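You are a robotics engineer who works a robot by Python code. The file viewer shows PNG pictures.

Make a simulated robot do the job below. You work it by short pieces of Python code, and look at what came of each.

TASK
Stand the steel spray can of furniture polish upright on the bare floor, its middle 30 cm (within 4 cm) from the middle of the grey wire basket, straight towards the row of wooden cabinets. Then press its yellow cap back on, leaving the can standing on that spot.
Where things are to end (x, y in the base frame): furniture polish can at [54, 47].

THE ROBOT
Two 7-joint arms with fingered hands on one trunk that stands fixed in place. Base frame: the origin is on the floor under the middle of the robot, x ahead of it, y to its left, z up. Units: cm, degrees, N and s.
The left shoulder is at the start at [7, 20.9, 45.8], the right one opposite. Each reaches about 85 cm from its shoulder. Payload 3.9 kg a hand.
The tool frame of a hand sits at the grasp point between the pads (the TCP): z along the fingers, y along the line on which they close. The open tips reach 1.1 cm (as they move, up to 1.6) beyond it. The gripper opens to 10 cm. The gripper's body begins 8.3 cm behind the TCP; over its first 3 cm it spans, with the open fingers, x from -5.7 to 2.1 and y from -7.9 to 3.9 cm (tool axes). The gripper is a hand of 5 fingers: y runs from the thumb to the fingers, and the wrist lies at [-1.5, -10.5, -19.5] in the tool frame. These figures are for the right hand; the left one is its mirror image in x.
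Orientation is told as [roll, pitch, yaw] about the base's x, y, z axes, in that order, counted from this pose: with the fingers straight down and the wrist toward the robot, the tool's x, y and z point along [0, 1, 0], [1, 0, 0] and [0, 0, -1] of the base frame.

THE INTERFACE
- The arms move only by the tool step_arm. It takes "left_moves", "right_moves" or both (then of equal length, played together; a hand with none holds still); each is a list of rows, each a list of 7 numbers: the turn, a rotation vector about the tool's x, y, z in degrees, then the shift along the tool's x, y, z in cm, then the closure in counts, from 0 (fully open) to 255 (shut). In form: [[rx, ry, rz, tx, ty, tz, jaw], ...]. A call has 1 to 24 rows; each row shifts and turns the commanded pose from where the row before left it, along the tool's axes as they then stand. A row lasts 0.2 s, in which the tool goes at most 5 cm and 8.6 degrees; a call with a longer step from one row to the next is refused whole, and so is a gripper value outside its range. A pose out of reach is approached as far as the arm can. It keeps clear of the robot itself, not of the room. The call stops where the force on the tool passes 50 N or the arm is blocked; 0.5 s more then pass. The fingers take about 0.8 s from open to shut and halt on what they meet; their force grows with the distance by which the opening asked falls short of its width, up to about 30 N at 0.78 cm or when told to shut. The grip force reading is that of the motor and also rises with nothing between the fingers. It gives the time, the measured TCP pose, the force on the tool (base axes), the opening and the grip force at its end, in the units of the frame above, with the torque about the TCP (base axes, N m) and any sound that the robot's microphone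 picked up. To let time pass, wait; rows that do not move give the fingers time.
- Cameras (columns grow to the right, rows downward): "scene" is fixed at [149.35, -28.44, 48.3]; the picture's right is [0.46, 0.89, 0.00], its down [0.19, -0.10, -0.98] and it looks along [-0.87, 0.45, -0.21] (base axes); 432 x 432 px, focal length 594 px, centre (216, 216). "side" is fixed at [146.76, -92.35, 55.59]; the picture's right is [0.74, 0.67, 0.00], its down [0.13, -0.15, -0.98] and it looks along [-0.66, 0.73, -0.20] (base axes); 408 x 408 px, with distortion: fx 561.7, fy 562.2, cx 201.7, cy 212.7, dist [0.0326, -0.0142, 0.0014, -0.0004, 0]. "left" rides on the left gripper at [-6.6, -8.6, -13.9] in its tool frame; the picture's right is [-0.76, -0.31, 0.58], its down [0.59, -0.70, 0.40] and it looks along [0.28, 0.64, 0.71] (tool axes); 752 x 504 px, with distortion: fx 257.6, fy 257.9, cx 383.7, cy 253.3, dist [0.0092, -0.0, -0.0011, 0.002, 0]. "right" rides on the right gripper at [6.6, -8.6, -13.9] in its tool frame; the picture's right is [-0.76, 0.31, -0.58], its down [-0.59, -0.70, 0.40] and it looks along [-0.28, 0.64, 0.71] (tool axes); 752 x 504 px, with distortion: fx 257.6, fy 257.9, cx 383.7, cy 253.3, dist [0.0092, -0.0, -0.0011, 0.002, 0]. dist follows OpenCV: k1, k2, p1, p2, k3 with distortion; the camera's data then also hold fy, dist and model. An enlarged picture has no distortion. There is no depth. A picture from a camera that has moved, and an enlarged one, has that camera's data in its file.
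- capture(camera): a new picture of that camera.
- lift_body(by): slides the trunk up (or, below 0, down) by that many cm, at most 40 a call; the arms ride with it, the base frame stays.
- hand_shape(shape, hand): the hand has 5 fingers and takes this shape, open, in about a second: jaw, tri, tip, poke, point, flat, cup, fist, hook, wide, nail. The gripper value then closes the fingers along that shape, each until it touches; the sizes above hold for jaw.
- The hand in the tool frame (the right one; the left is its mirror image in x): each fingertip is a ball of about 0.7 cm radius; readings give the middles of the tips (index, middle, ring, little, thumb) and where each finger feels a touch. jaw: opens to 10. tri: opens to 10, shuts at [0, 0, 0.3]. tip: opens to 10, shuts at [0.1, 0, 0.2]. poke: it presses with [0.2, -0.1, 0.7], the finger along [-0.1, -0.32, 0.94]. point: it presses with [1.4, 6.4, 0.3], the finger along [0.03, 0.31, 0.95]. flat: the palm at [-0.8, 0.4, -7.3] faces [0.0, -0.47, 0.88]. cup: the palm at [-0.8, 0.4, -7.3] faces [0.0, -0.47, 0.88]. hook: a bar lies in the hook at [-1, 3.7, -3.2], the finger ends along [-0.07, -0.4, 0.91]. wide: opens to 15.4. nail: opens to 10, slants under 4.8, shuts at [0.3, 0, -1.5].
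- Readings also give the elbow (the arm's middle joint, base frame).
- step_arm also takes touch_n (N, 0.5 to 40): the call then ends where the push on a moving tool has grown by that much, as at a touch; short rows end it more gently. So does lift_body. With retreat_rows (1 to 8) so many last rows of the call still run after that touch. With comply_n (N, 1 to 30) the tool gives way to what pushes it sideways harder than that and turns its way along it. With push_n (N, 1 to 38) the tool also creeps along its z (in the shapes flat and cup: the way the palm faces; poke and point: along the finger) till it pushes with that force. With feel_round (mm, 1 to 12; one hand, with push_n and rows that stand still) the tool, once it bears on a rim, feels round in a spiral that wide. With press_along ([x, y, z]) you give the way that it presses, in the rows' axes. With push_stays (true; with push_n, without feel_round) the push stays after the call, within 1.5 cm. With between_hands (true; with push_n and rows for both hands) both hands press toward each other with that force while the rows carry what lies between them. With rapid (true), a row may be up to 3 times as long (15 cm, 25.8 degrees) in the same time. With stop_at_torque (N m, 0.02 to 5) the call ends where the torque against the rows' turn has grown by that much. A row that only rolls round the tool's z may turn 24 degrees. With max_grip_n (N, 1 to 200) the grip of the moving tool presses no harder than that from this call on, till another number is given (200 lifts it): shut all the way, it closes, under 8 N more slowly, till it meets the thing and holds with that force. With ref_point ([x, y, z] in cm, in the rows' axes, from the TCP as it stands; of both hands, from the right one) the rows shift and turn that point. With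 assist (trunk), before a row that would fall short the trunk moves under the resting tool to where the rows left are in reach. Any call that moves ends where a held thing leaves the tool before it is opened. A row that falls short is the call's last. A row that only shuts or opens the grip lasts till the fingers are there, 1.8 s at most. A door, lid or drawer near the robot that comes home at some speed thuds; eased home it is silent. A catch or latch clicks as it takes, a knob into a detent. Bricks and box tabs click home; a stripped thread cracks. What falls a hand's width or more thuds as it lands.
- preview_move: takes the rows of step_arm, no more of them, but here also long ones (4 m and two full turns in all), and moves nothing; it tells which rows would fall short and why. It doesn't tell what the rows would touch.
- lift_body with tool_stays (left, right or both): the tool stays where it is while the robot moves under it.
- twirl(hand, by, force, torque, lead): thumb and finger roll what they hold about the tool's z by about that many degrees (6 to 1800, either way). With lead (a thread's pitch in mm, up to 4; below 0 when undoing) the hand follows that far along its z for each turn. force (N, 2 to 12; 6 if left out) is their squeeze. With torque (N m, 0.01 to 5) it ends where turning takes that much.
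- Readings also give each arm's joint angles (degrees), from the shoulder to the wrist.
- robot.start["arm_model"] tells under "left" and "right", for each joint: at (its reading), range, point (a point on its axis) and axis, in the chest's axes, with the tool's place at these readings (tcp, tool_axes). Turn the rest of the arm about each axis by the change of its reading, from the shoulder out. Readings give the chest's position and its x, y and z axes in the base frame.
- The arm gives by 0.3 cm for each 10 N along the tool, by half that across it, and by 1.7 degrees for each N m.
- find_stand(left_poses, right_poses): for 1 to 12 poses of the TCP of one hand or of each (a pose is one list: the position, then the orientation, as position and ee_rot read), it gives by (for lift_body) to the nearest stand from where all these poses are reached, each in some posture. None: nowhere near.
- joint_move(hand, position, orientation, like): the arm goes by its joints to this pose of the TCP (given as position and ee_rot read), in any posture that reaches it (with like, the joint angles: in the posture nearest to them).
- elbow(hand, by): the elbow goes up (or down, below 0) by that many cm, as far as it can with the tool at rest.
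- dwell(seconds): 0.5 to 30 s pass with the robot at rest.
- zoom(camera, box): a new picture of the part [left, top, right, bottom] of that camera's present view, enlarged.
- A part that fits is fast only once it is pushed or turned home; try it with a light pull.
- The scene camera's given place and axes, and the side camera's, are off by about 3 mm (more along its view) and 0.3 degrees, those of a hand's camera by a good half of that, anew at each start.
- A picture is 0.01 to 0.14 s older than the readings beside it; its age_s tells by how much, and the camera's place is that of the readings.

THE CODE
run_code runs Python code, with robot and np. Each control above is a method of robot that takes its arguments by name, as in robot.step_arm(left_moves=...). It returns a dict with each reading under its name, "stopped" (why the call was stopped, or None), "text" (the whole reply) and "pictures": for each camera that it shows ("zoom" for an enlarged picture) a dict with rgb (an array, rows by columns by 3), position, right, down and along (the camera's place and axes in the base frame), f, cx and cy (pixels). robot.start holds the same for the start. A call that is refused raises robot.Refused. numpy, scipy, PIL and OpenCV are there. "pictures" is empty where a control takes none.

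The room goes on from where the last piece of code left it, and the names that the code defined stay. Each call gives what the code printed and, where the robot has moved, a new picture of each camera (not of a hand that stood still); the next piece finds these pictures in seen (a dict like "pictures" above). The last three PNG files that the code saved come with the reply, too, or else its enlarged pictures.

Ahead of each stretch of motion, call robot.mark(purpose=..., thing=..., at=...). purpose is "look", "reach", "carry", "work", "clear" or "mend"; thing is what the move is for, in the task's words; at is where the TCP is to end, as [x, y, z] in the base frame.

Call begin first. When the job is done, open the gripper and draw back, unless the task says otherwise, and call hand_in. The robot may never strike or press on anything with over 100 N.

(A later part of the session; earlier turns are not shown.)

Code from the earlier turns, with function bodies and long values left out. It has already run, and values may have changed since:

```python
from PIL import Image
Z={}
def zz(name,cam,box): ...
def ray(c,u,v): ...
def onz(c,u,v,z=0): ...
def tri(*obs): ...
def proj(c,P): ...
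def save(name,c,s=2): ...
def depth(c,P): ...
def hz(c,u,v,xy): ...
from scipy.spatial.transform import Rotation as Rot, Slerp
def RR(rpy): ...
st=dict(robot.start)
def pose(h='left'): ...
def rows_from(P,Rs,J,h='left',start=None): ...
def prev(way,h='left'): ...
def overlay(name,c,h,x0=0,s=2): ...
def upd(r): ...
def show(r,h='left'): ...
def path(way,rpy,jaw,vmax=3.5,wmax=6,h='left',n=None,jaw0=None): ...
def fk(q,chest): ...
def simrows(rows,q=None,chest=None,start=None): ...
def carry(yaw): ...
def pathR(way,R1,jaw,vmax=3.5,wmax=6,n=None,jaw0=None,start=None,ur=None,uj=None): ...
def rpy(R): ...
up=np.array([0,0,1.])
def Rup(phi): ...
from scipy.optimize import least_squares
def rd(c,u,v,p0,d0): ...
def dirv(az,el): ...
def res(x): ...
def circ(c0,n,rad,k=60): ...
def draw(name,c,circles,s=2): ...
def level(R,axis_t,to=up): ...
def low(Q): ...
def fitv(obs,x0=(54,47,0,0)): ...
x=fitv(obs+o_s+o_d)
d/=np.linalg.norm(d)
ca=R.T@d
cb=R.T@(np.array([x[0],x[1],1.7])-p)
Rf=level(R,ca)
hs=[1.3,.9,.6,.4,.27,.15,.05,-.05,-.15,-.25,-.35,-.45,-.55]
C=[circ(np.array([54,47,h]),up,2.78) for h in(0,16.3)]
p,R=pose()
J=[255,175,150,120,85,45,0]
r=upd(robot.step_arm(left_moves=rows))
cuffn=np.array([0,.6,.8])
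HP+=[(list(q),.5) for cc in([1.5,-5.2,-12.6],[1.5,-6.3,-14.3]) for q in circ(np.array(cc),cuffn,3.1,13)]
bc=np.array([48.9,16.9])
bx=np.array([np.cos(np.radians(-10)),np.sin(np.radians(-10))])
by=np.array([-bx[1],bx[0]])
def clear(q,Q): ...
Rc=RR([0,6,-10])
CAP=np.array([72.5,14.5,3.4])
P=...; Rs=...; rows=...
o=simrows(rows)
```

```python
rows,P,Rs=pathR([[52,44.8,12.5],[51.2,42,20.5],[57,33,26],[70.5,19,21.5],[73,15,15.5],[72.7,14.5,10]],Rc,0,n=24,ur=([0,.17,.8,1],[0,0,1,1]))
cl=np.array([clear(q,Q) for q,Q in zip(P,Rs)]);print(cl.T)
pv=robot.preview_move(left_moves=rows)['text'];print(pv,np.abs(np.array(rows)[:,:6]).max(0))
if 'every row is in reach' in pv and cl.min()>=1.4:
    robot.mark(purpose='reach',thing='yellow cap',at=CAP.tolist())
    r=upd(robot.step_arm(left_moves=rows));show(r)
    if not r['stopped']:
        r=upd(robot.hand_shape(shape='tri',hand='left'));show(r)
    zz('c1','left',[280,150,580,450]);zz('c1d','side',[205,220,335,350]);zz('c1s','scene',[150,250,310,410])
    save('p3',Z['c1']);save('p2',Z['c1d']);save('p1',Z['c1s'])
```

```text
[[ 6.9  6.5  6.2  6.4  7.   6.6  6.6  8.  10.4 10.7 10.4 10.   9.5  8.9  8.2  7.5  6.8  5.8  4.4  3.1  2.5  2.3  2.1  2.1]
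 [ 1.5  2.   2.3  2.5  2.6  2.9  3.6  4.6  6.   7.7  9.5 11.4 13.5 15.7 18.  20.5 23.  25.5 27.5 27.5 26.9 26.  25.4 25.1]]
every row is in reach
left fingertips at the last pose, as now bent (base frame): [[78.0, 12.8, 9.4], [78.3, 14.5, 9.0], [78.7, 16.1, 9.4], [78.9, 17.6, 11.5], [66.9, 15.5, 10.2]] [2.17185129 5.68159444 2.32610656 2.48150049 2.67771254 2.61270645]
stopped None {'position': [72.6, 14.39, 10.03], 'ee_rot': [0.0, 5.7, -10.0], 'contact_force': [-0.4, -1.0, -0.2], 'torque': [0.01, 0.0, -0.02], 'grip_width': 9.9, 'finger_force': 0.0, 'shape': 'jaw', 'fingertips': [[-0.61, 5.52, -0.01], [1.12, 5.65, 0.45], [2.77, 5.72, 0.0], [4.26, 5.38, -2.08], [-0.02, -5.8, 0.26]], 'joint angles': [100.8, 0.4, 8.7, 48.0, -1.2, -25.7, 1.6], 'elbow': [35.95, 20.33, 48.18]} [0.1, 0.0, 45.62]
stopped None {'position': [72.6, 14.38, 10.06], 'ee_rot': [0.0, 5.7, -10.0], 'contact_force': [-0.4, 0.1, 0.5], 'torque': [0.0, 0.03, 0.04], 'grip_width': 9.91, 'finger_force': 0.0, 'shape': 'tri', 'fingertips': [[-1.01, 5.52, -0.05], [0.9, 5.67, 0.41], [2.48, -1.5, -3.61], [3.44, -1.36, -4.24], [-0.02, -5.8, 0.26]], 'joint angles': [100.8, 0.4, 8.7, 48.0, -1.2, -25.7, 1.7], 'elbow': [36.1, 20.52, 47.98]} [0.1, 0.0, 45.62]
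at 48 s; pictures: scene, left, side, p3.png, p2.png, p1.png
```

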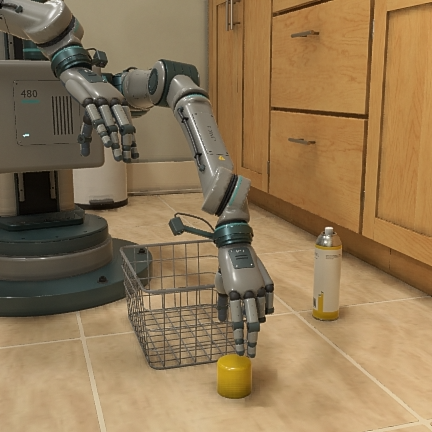

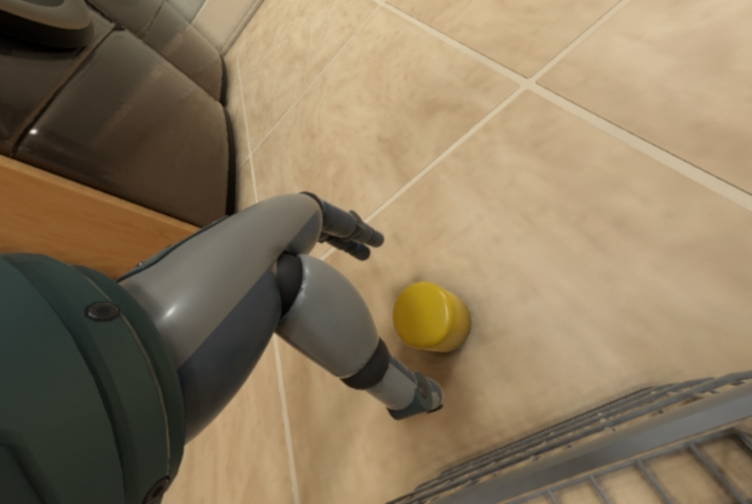

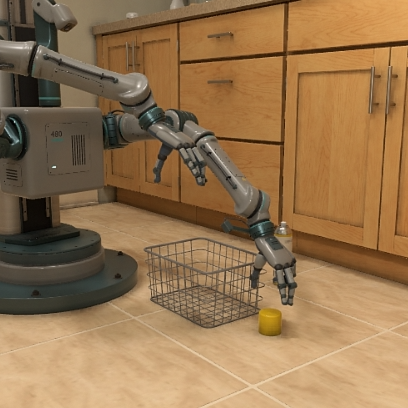

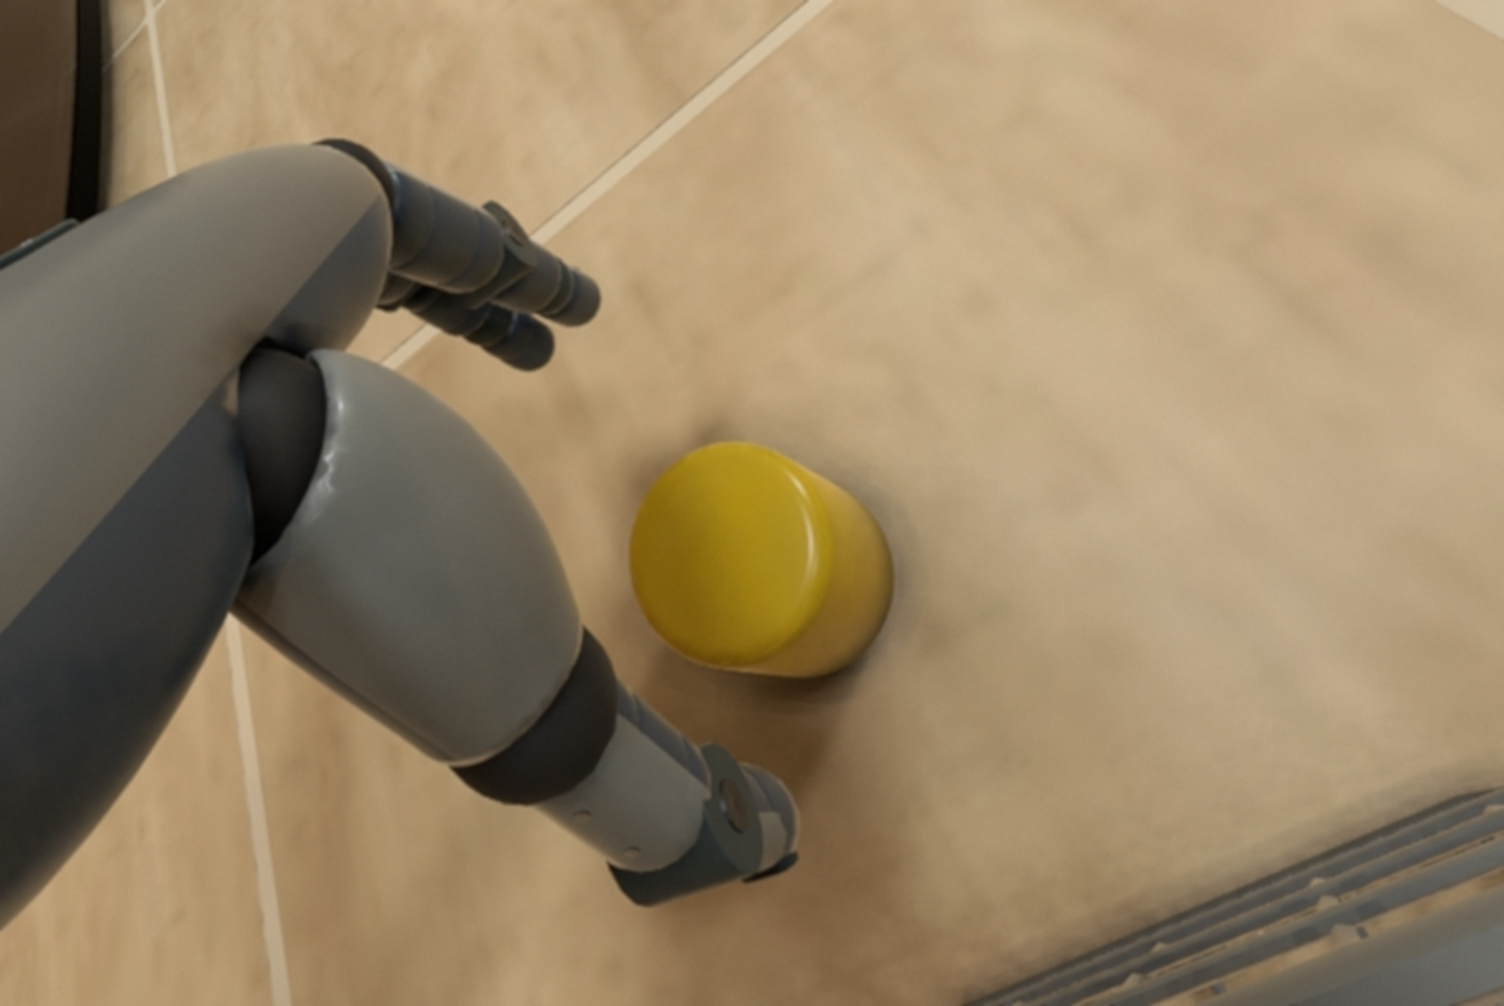

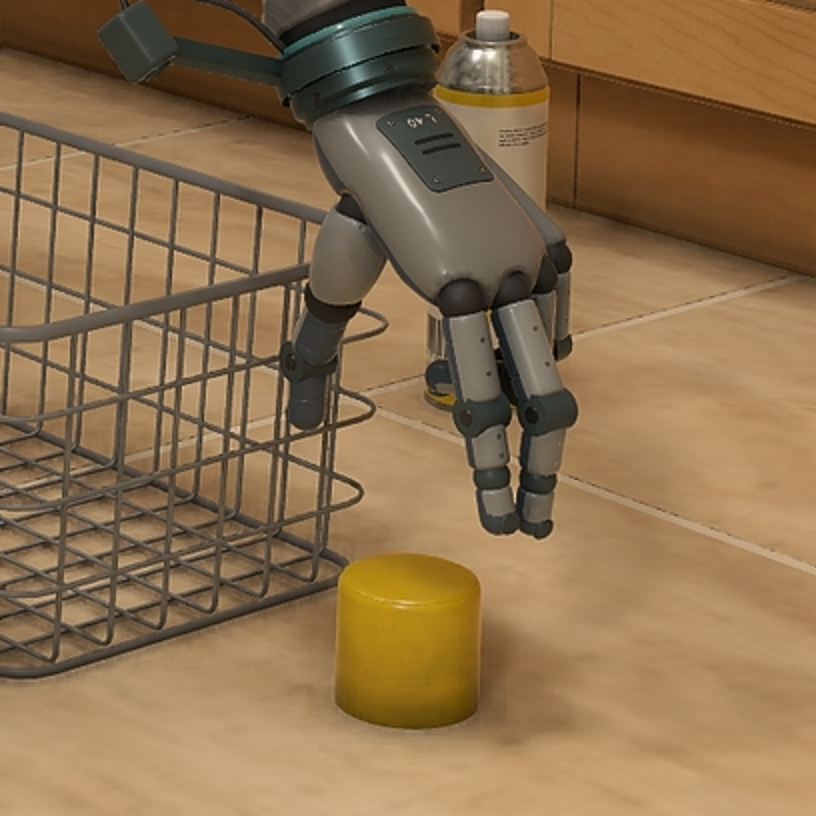

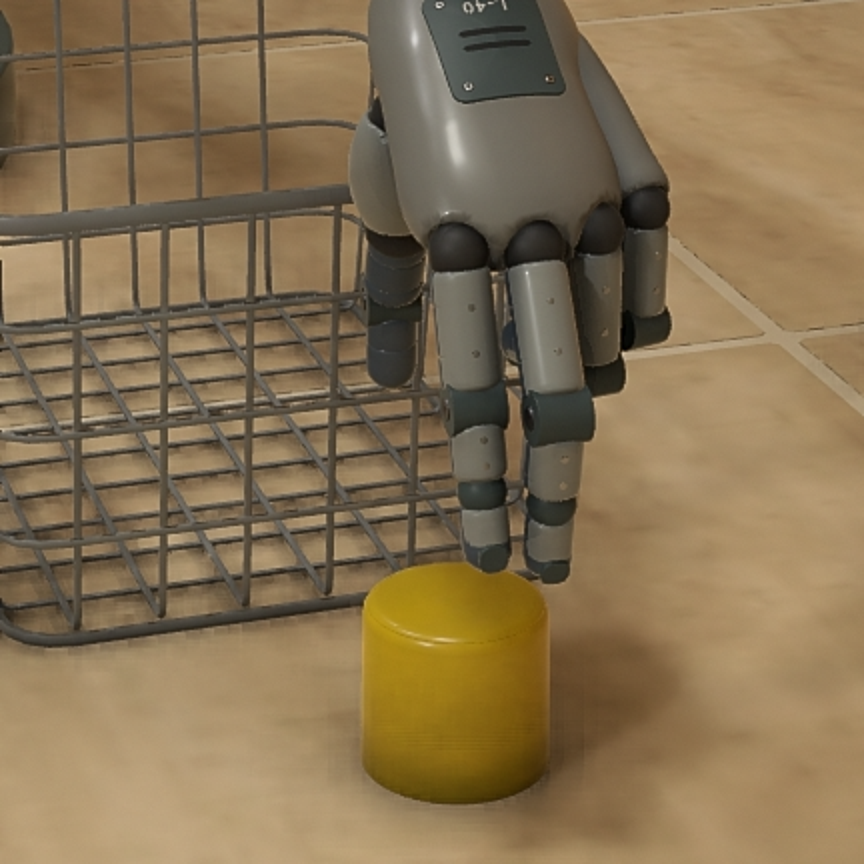

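```python
def capmodel(b,d,H=5.05,Rr=2.78,f=.45):
    return np.vstack([circ(b,d,Rr,90)]+[circ(b+d*(H-f+f*np.sin(q)),d,Rr-f+f*np.cos(q),90) for q in np.linspace(0,np.pi/2,5)])
def sil(c,M,pts):
    uv=proj(c,M);from scipy.spatial import ConvexHull
    E=ConvexHull(uv).equations;pts=np.array(pts,float)/2-.25
    return (pts@E[:,:2].T+E[:,2]).max(1)*depth(c,M.mean(0))/c['f']
pl=[(630,555),(737,442),(893,575),(810,677),(690,660),(660,480),(850,492),(870,640)]
ps=[(362,640),(363,750),(550,640),(549,755),(455,803),(420,566)]
pd=[(336,600),(335,690),(482,600),(480,695),(407,728),(408,554)]
s=least_squares(lambda x:sil(Z['c1'],capmodel(np.array([x[0],x[1],0]),up),pl),[72.5,14.5],diff_step=1e-4);print(s.x,s.fun.round(2))
s2=least_squares(lambda x:np.r_[sil(Z['c1'],capmodel(np.array([x[0],x[1],0]),up,x[2],x[3]),pl),sil(Z['c1s'],capmodel(np.array([x[0],x[1],0]),up,x[2],x[3]),ps)],[72.5,14.5,5.05,2.78],diff_step=1e-4);print(s2.x,s2.fun.round(2))
print(onz(seen['left'],640,425,14.7),onz(seen['left'],500,490,14.7))
```

```text
[72.77163466 14.39486916] [-0.02 -0.02 -0.02  0.02 -0.   -0.07  0.05 -0.08]
[72.68074095 14.38101625  5.29751553  2.72709277] [-0.04  0.02 -0.03  0.01 -0.02 -0.07  0.1  -0.12  0.06  0.03  0.06  0.08 -0.22  0.06]
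[62.5620377   8.95324146 14.7       ] [63.04005414 13.03524809 14.7       ]
at 48 s; pictures: none, as the robot has not moved
```

```python
CAP=np.array([72.72,14.42,3.3])
rows,P,Rs=pathR([CAP],Rc,60,jaw0=0,vmax=1.8)
pv=robot.preview_move(left_moves=rows)['text'];print(pv,clear(CAP,Rc))
if 'every row is in reach' in pv:
    r=upd(robot.step_arm(left_moves=rows));show(r)
    if not r['stopped'] and np.linalg.norm(pose()[0]-CAP)<0.6:
        r=upd(robot.step_arm(left_moves=[[0,0,0,0,0,0,255]]*4,max_grip_n=10));show(r)
    zz('c1','left',[280,150,580,450]);zz('c1d','side',[225,260,315,350]);zz('c1s','scene',[180,300,290,410])
    save('p3',Z['c1']);save('p2',Z['c1d']);save('p1',Z['c1s'])
```

```text
every row is in reach
left fingertips at the last pose, as now bent (base frame): [[78.0, 12.5, 2.6], [78.4, 14.3, 2.2], [72.0, 17.0, 6.9], [72.4, 18.0, 7.5], [67.0, 15.4, 3.5]] (np.float64(1.6), np.float64(23.5))
stopped None {'position': [72.65, 14.42, 3.21], 'ee_rot': [-0.1, 5.9, -10.0], 'contact_force': [-0.3, -0.6, 0.2], 'torque': [-0.02, -0.04, -0.01], 'grip_width': 7.63, 'finger_force': 0.1, 'shape': 'tri', 'fingertips': [[-0.8, 4.46, 0.25], [0.95, 4.53, 0.36], [2.32, -1.64, -4.13], [3.32, -1.55, -4.82], [0.02, -4.54, 0.32]], 'joint angles': [85.9, -0.4, 9.9, 31.5, -0.7, -27.7, 0.2], 'elbow': [35.33, 20.22, 40.72]} [0.1, 0.0, 45.62]
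stopped None {'position': [72.65, 14.43, 3.22], 'ee_rot': [0.0, 5.9, -10.0], 'contact_force': [-0.7, 0.7, 0.4], 'mean force': [0.04, 0.07, 0.19], 'torque': [0.02, 0.0, 0.01], 'grip_width': 4.9, 'finger_force': 9.9, 'shape': 'tri', 'fingertips': [[-0.9, 3.09, 0.45], [0.94, 3.08, 0.36], [2.3, -1.79, -4.7], [3.22, -1.79, -5.61], [-0.08, -3.58, 0.3]], 'touch': [[-0.79, 2.51, 0.41], [0.75, 2.6, 0.4], None, None, [0.04, -3.03, 0.26]], 'joint angles': [86.0, -0.4, 9.9, 31.6, -0.7, -27.6, 0.2], 'elbow': [35.33, 20.22, 40.72]} [0.1, 0.0, 45.62]
at 52 s; pictures: scene, left, side, p3.png, p2.png, p1.png
```

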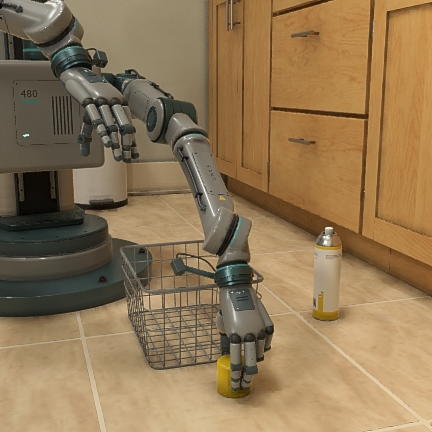

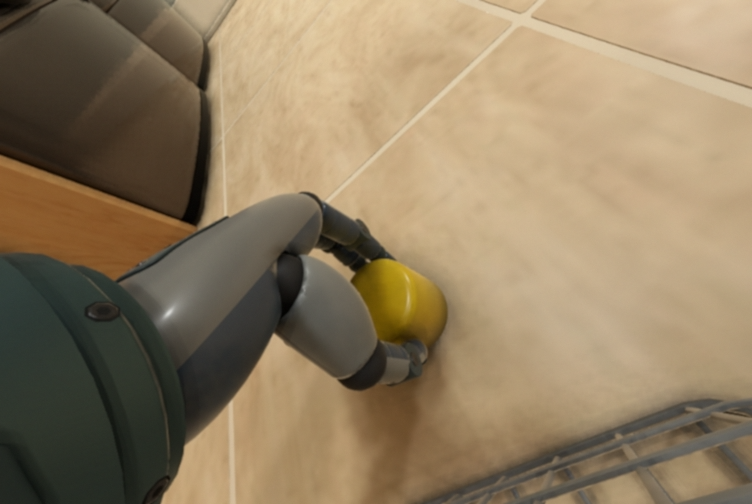

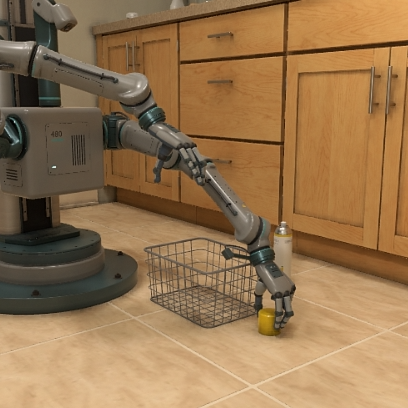

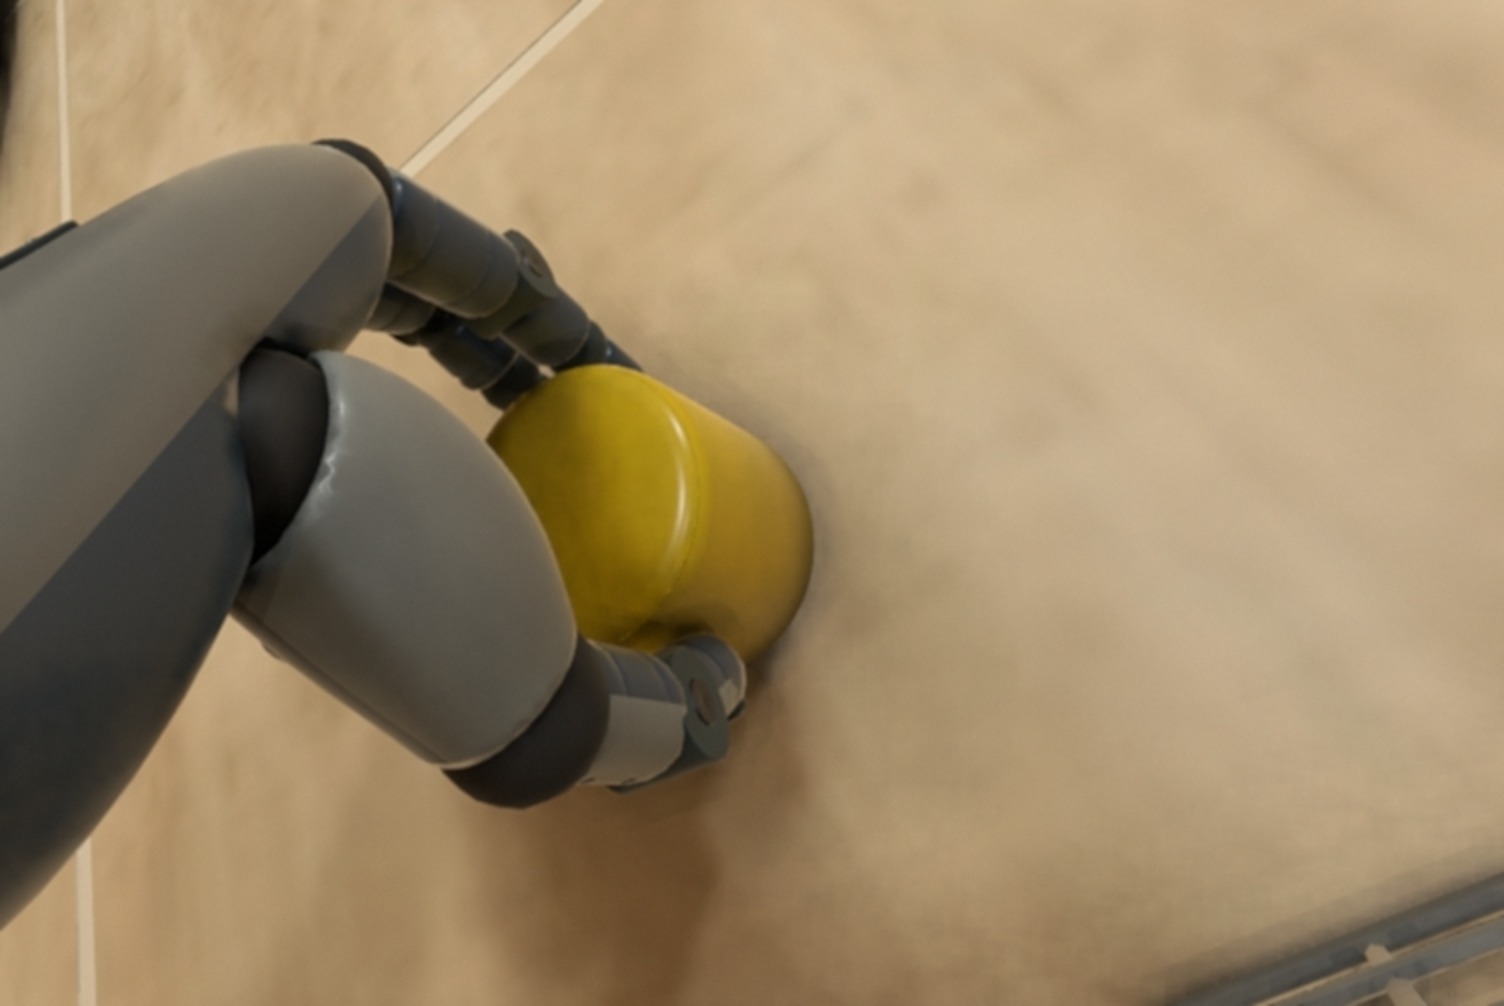

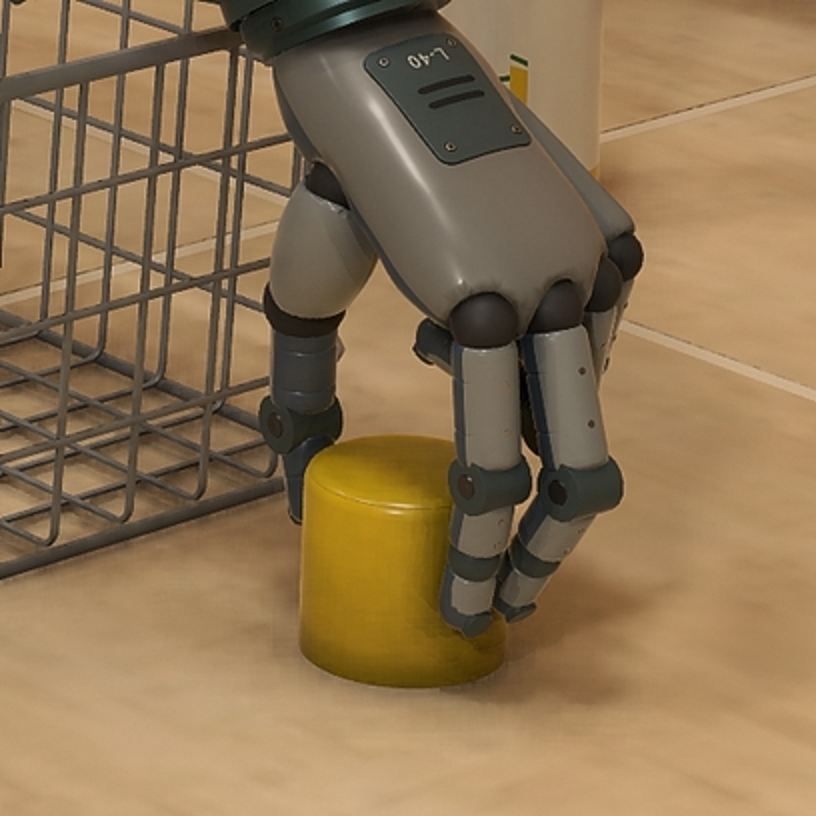

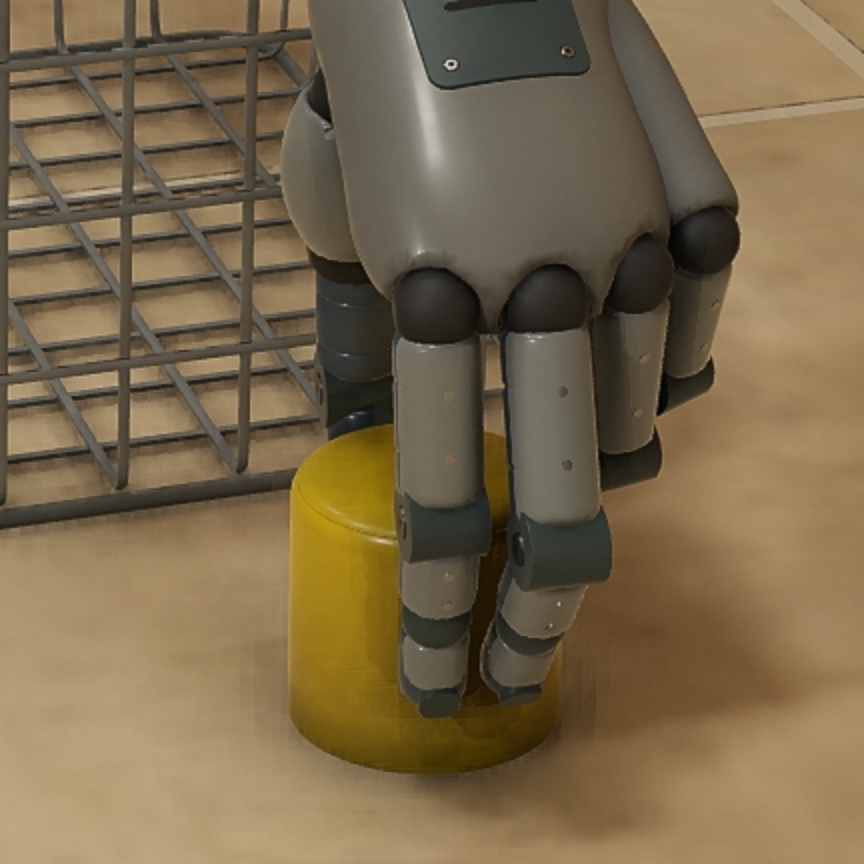

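```python
robot.mark(purpose='carry',thing='yellow cap',at=[54,47,23.8])
p,R=pose();kb=R.T@(np.array([72.5,14.45,0])-p);ka=R.T@up
rows,P,Rs=pathR([p+[.3,0,4]],R,255,n=4)
r=upd(robot.step_arm(left_moves=rows));show(r)
zz('c2','left',[280,150,580,450])
r=upd(robot.dwell(seconds=0.8));show(r)
zz('c3','left',[280,150,580,450]);zz('c3s','scene',[180,280,290,390])
Image.fromarray(np.hstack([Z[k]['rgb'][150:400,200:450] for k in('c1','c2','c3')])).resize((1500,500),Image.BICUBIC).save('p3.png');save('p1',Z['c3s'])
```

```text
stopped None {'position': [73.02, 14.45, 7.16], 'ee_rot': [0.1, 5.9, -10.1], 'contact_force': [-0.2, -0.6, 0.0], 'torque': [0.0, 0.01, 0.02], 'grip_width': 4.89, 'finger_force': 9.7, 'shape': 'tri', 'fingertips': [[-0.9, 3.09, 0.45], [0.95, 3.13, 0.38], [2.29, -1.97, -5.49], [3.2, -1.7, -6.17], [-0.08, -3.58, 0.3]], 'touch': [[-0.85, 2.58, 0.35], [0.77, 2.62, 0.36], None, None, [-0.01, -3.01, 0.26]], 'joint angles': [94.0, 0.1, 9.3, 40.0, -0.8, -27.3, 1.2], 'elbow': [35.76, 20.32, 44.87]} [0.1, 0.0, 45.62]
stopped None {'position': [73.02, 14.45, 7.15], 'ee_rot': [0.1, 5.9, -10.0], 'contact_force': [0.3, -0.2, 0.3], 'mean force': [-0.13, 0.09, 0.11], 'torque': [0.04, -0.01, 0.01], 'grip_width': 4.89, 'finger_force': 10.1, 'shape': 'tri', 'fingertips': [[-0.9, 3.09, 0.45], [0.95, 3.13, 0.38], [2.29, -1.97, -5.49], [3.2, -1.7, -6.17], [-0.08, -3.58, 0.3]], 'touch': [[-0.76, 2.64, 0.39], [0.79, 2.65, 0.37], None, None, [-0.03, -2.93, 0.24]], 'joint angles': [94.0, 0.1, 9.3, 39.9, -0.7, -27.4, 1.1], 'elbow': [35.76, 20.32, 44.87]} [0.1, 0.0, 45.62]
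at 54 s; pictures: scene, left, side, p3.png, p1.png
```

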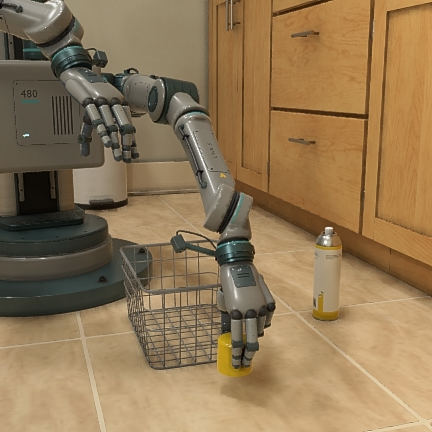

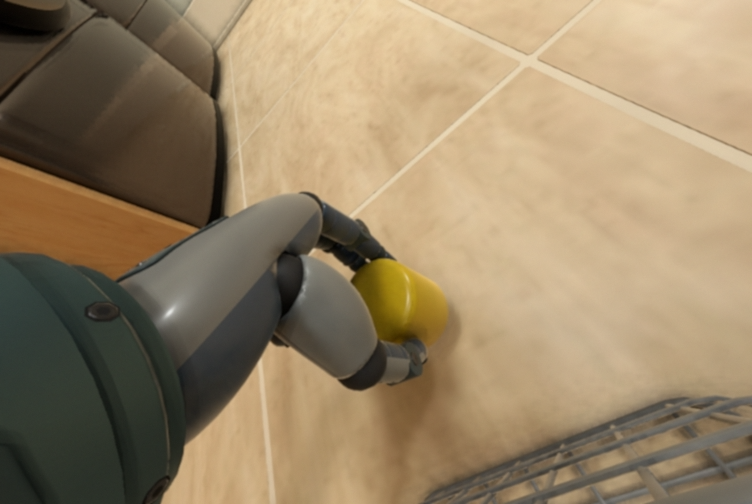

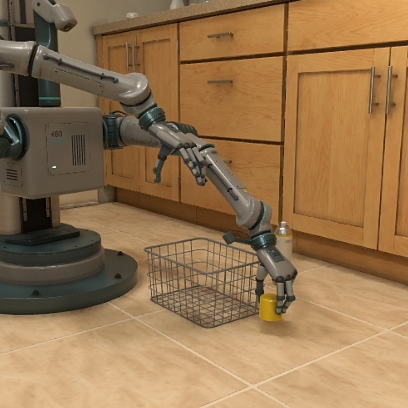

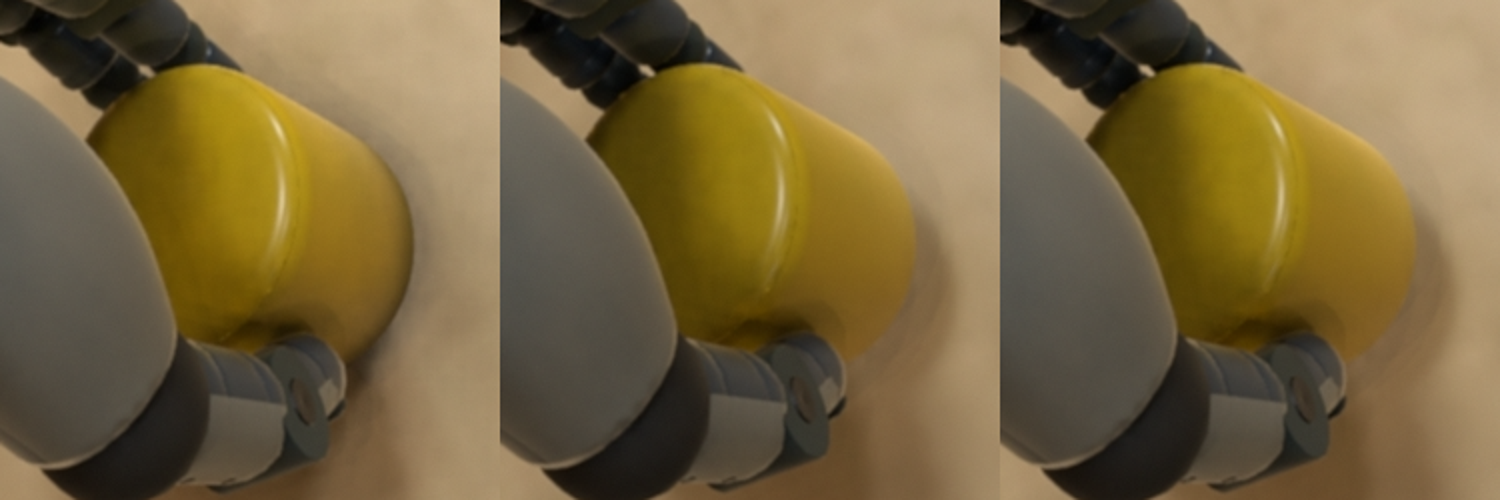

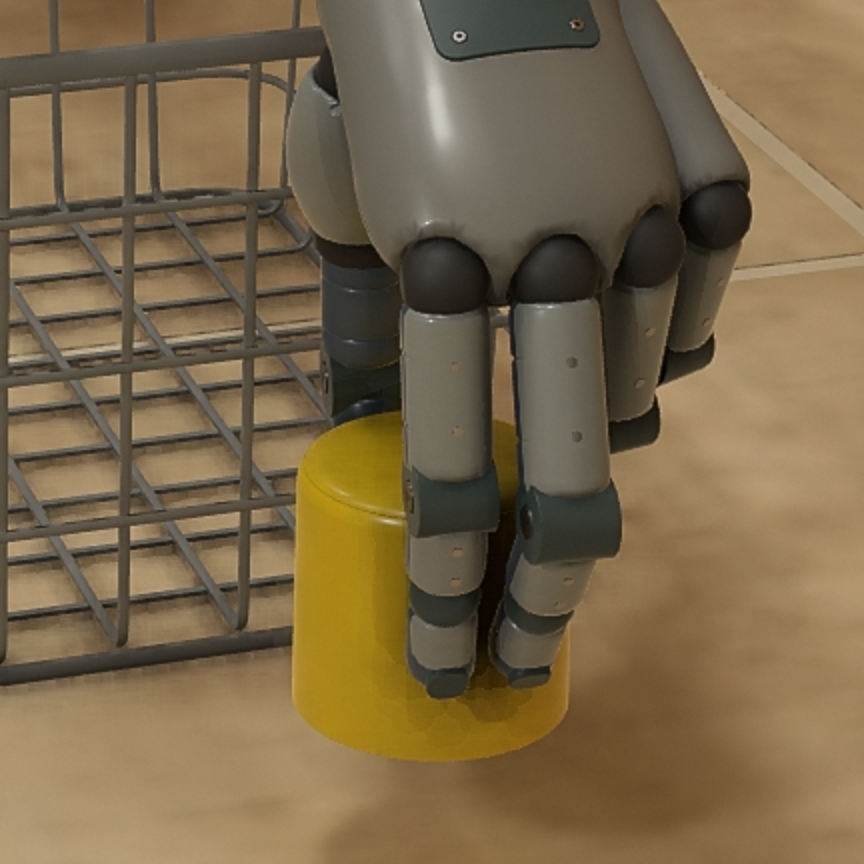

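```python
Rk=level(RR([0,6,18]),ka);K=np.array([54,47,21.0])-Rk@kb
rows,P,Rs=pathR([[73.3,15.5,14],[71.5,22,22],[62,37,26],[K[0]+1,K[1]-1.5,26.2],K],Rk,255,vmax=2.8,ur=([0,.15,.9,1],[0,0,1,1]))
cl=np.array([clear(q,Q) for q,Q in zip(P,Rs)]);print(len(rows),cl.T);o=simrows(rows);print(o.min(0).round(),o.max(0).round(),np.abs(np.diff(o,axis=0)).max().round())
pv=robot.preview_move(left_moves=rows)['text'];print(pv)
if 'every row is in reach' in pv and cl.min()>=1.8:
    r=upd(robot.step_arm(left_moves=rows));show(r)
    zz('k1','left',[290,200,560,440]);zz('k1d','side',[250,182,320,252]);zz('k1s','scene',[290,182,370,262])
    save('p3',Z['k1']);save('p2',Z['k1d']);save('p1',Z['k1s'])
```

```text
21 [[ 2.4  2.5  2.6  2.7  2.8  3.9  5.4  6.6  7.6  8.5  9.4 10.5 11.5 12.7 13.8 14.9 16.  17.3 18.4 18.3 18.3]
 [24.6 25.  25.5 26.2 26.6 26.7 25.5 23.6 21.4 19.3 17.1 15.  13.  11.1  9.4  8.   7.1  6.3  5.4  4.3  3.9]]
[ 96.   0. -21.  42.  -7. -31.  -4.   0.] [152.  29.   9.  97.   0. -18.   6.   0.] 4.0
every row is in reach
left fingertips at the last pose, as now bent (base frame): [[57.3, 47.1, 23.5], [56.8, 48.9, 23.5], [52.2, 48.8, 29.9], [52.2, 49.8, 30.5], [50.9, 45.9, 24.3]]
stopped None {'position': [54.15, 46.94, 24.36], 'ee_rot': [0.0, 6.3, 17.9], 'contact_force': [-0.1, 0.3, -0.8], 'torque': [0.01, -0.01, 0.01], 'grip_width': 4.88, 'finger_force': 10.4, 'shape': 'tri', 'fingertips': [[-0.9, 3.09, 0.45], [0.95, 3.13, 0.38], [2.29, -1.97, -5.49], [3.2, -1.7, -6.17], [-0.08, -3.58, 0.3]], 'touch': [[-0.8, 2.57, 0.36], [0.81, 2.65, 0.41], None, None, [-0.01, -3.02, 0.3]], 'joint angles': [150.8, 28.6, -21.1, 96.5, -6.7, -18.4, -3.6], 'elbow': [21.56, 35.99, 65.93]} [0.1, 0.0, 45.62]
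at 59 s; pictures: scene, left, side, p3.png, p2.png, p1.png
```

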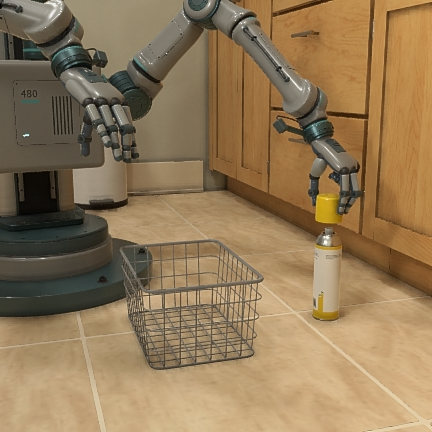

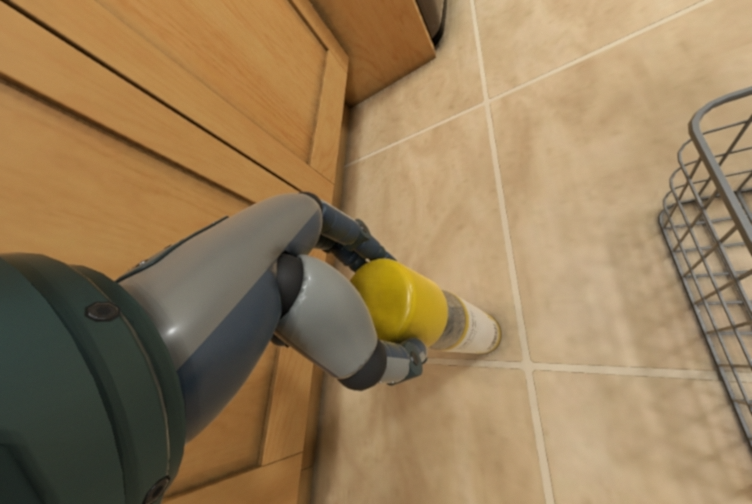

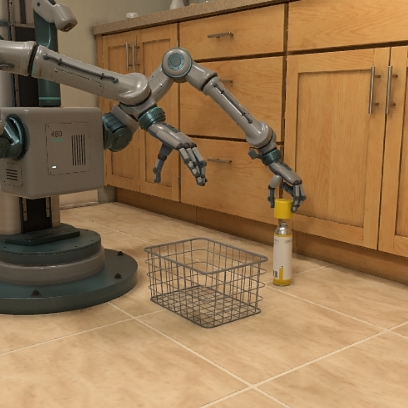

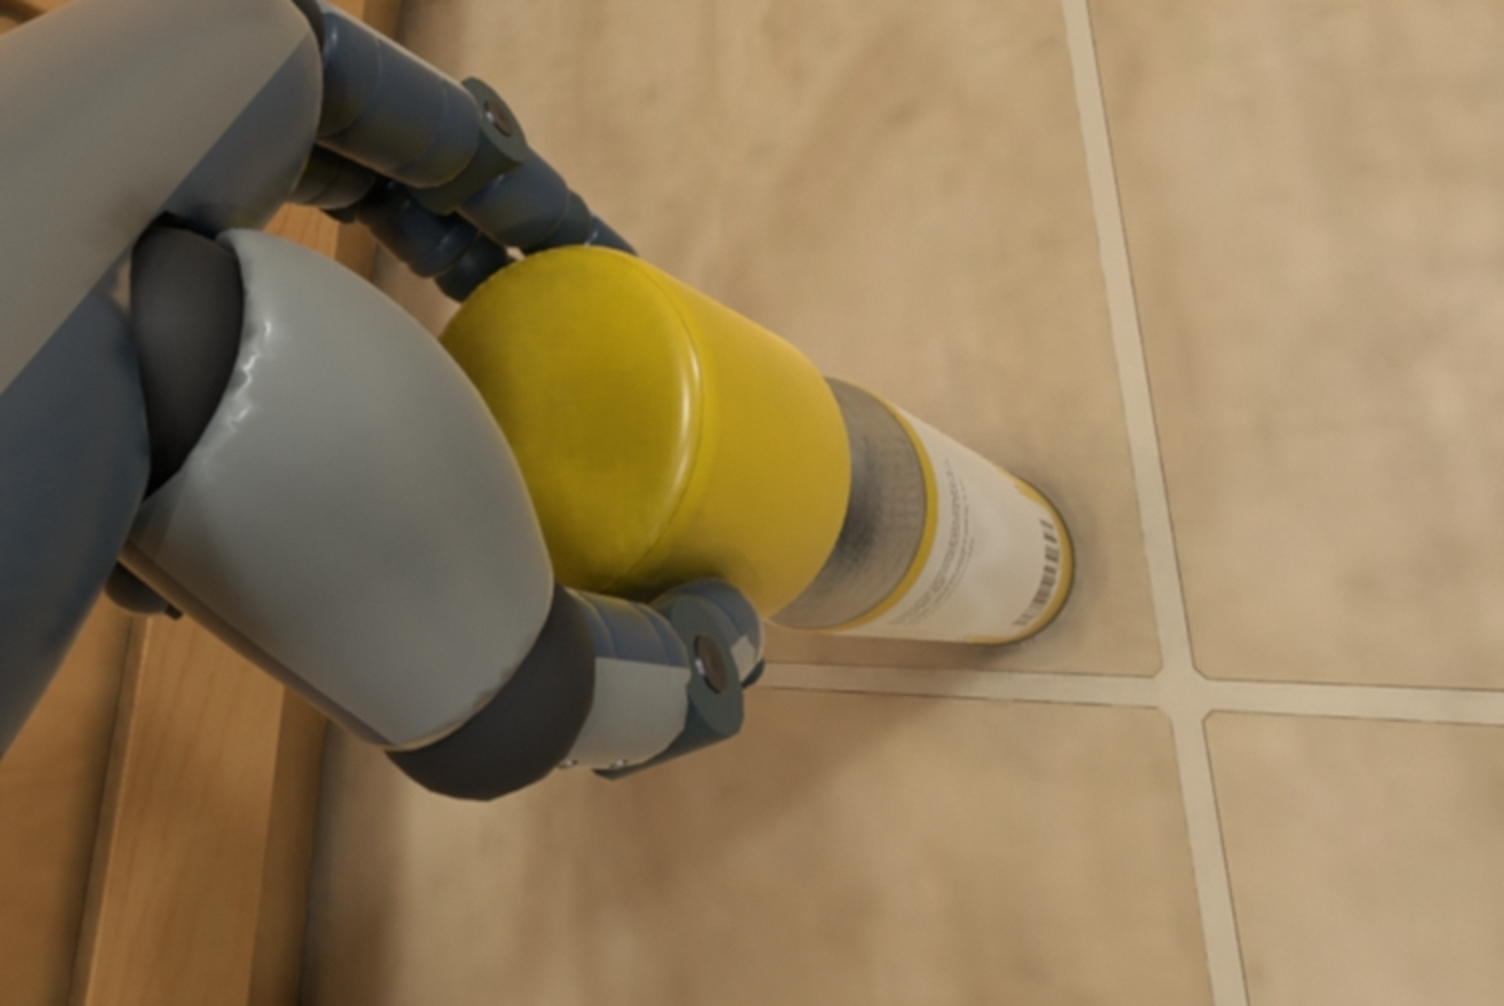

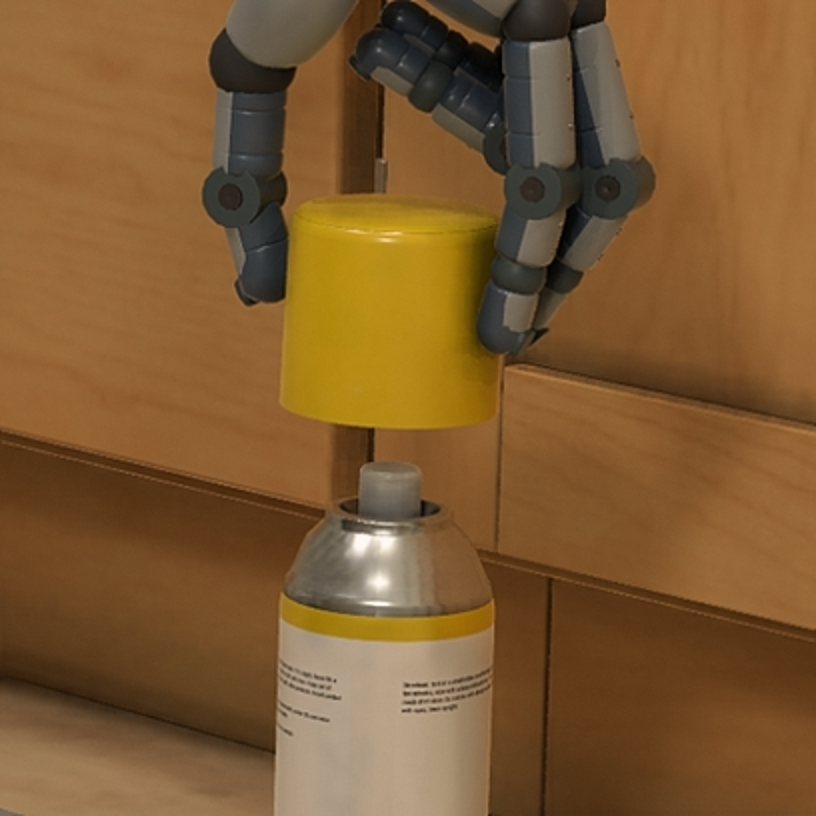

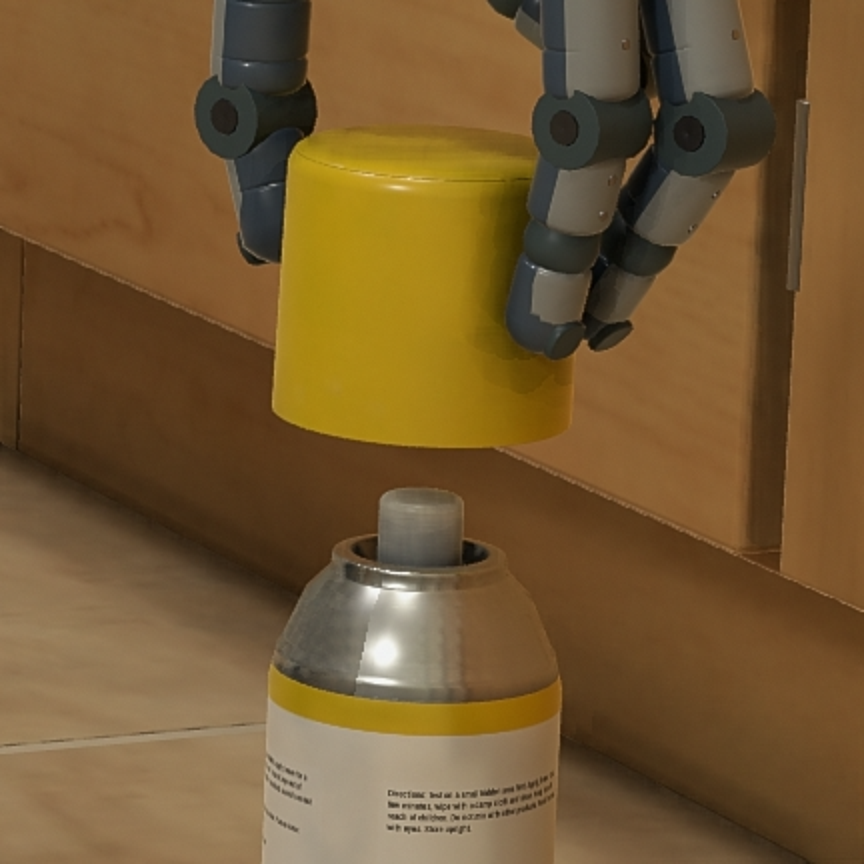

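```python
canpts={'k1':[(880,397),(1010,473),(850,635),(980,642)],'k1s':[(268,700),(262,860),(562,700),(557,860)],'k1d':[(280,610),(274,810),(495,615),(490,810)]}
cappts={'k1':[(585,246),(500,272),(450,325),(660,269),(780,336),(828,385),(850,475),(830,555),(780,610)],
 'k1s':[(287,175),(272,400),(573,400),(571,420),(420,447),(330,433),(520,443),(420,125)],
 'k1d':[(289,230),(280,395),(499,390),(390,428),(390,194)]}
def canmodel(xy,Rr): return np.vstack([circ(np.array([xy[0],xy[1],h]),up,Rr,120) for h in(0,16.3)])
def fall(x):
    o=[];d=np.array([x[5],x[6],1]);d/=np.linalg.norm(d)
    for k in canpts:
        c=dict(Z[k])
        if k=='k1s':c['position']=c['position']+x[10]*c['right']+x[11]*c['down']
        if k=='k1d':c['position']=c['position']+x[12]*c['right']+x[13]*c['down']
        o+=list(sil(c,canmodel(x[:2],x[7]),canpts[k]))+list(sil(c,capmodel(x[2:5],d,x[9],x[8]),cappts[k]))
    return np.r_[o,.1*x[10:]]
x0=np.array([54,47,54,47,21,0,0,2.77,2.78,5.15,0,0,0,.7])
def jac(f):
    return lambda x:np.stack([(f(x+e*2e-3)-f(x-e*2e-3))/4e-3 for e in np.eye(len(x))],1)
s=least_squares(fall,x0,jac=jac(fall));x=s.x
print('can',x[:2].round(2),'cap',x[2:5].round(2),'tilt',np.degrees(x[5:7]).round(2),'r,r,H',x[7:10].round(2),x[10:].round(2));print(s.fun.round(2))
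p,R=pose();print('from the grasp:',(p+R@kb).round(2),np.degrees((R@ka)[:2]).round(2))
```

```text
can [54.25 47.1 ] cap [54.13 47.05 20.75] tilt [0.68 1.48] r,r,H [2.78 2.8  5.18] [ 0.21  0.5   0.24 -0.38]
[-0.03  0.03  0.02 -0.04 -0.01  0.02 -0.01 -0.    0.02 -0.   -0.01  0.01  0.01  0.01  0.01 -0.01  0.04  0.01  0.01  0.01  0.01  0.03 -0.   -0.03
  0.   -0.01  0.01 -0.03  0.01 -0.02 -0.01 -0.02  0.   -0.    0.02  0.05  0.02 -0.04]
from the grasp: [53.99 46.88 21.14] [0.38 0.12]
at 59 s; pictures: none, as the robot has not moved
```

```python
robot.mark(purpose='work',thing='yellow cap',at=[54.3,47.0,19.2])
p,R=pose();d=np.array([np.radians(.65),np.radians(1.2),1]);d/=np.linalg.norm(d)
ka2=R.T@d;kb2=R.T@(np.array([x[2],x[3],21.1])-p);canxy=x[:2].copy()
Rk=level(R,ka2);K=np.array([*canxy,17.6])-Rk@kb2
rows,P,Rs=pathR([K+[0,0,2.3],K],Rk,255,n=7,ur=([0,.4,1],[0,1,1]))
r=upd(robot.step_arm(left_moves=rows,touch_n=2.0));show(r);print(K,rpy(Rk))
zz('k1','left',[290,200,560,440]);zz('k1d','side',[250,192,320,262]);zz('k1s','scene',[290,192,370,272])
save('p3',Z['k1']);save('p2',Z['k1d']);save('p1',Z['k1s'])
```

```text
stopped None {'position': [54.37, 47.0, 20.74], 'ee_rot': [0.8, 5.4, 18.0], 'contact_force': [-0.5, 0.0, 0.0], 'torque': [0.0, -0.02, 0.01], 'grip_width': 4.88, 'finger_force': 9.7, 'shape': 'tri', 'fingertips': [[-0.9, 3.09, 0.45], [0.95, 3.13, 0.38], [2.29, -1.97, -5.49], [3.2, -1.7, -6.17], [-0.08, -3.58, 0.3]], 'touch': [[-0.82, 2.6, 0.45], [0.79, 2.6, 0.46], None, None, [-0.06, -2.98, 0.24]], 'joint angles': [145.8, 29.4, -20.0, 96.8, -8.4, -11.6, -5.3], 'elbow': [23.4, 35.61, 64.61]} [0.1, 0.0, 45.62]
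[54.23340646 46.9242748  20.85694264] [ 0.9  5.3 18. ]
at 61 s; pictures: scene, left, side, p3.png, p2.png, p1.png
```

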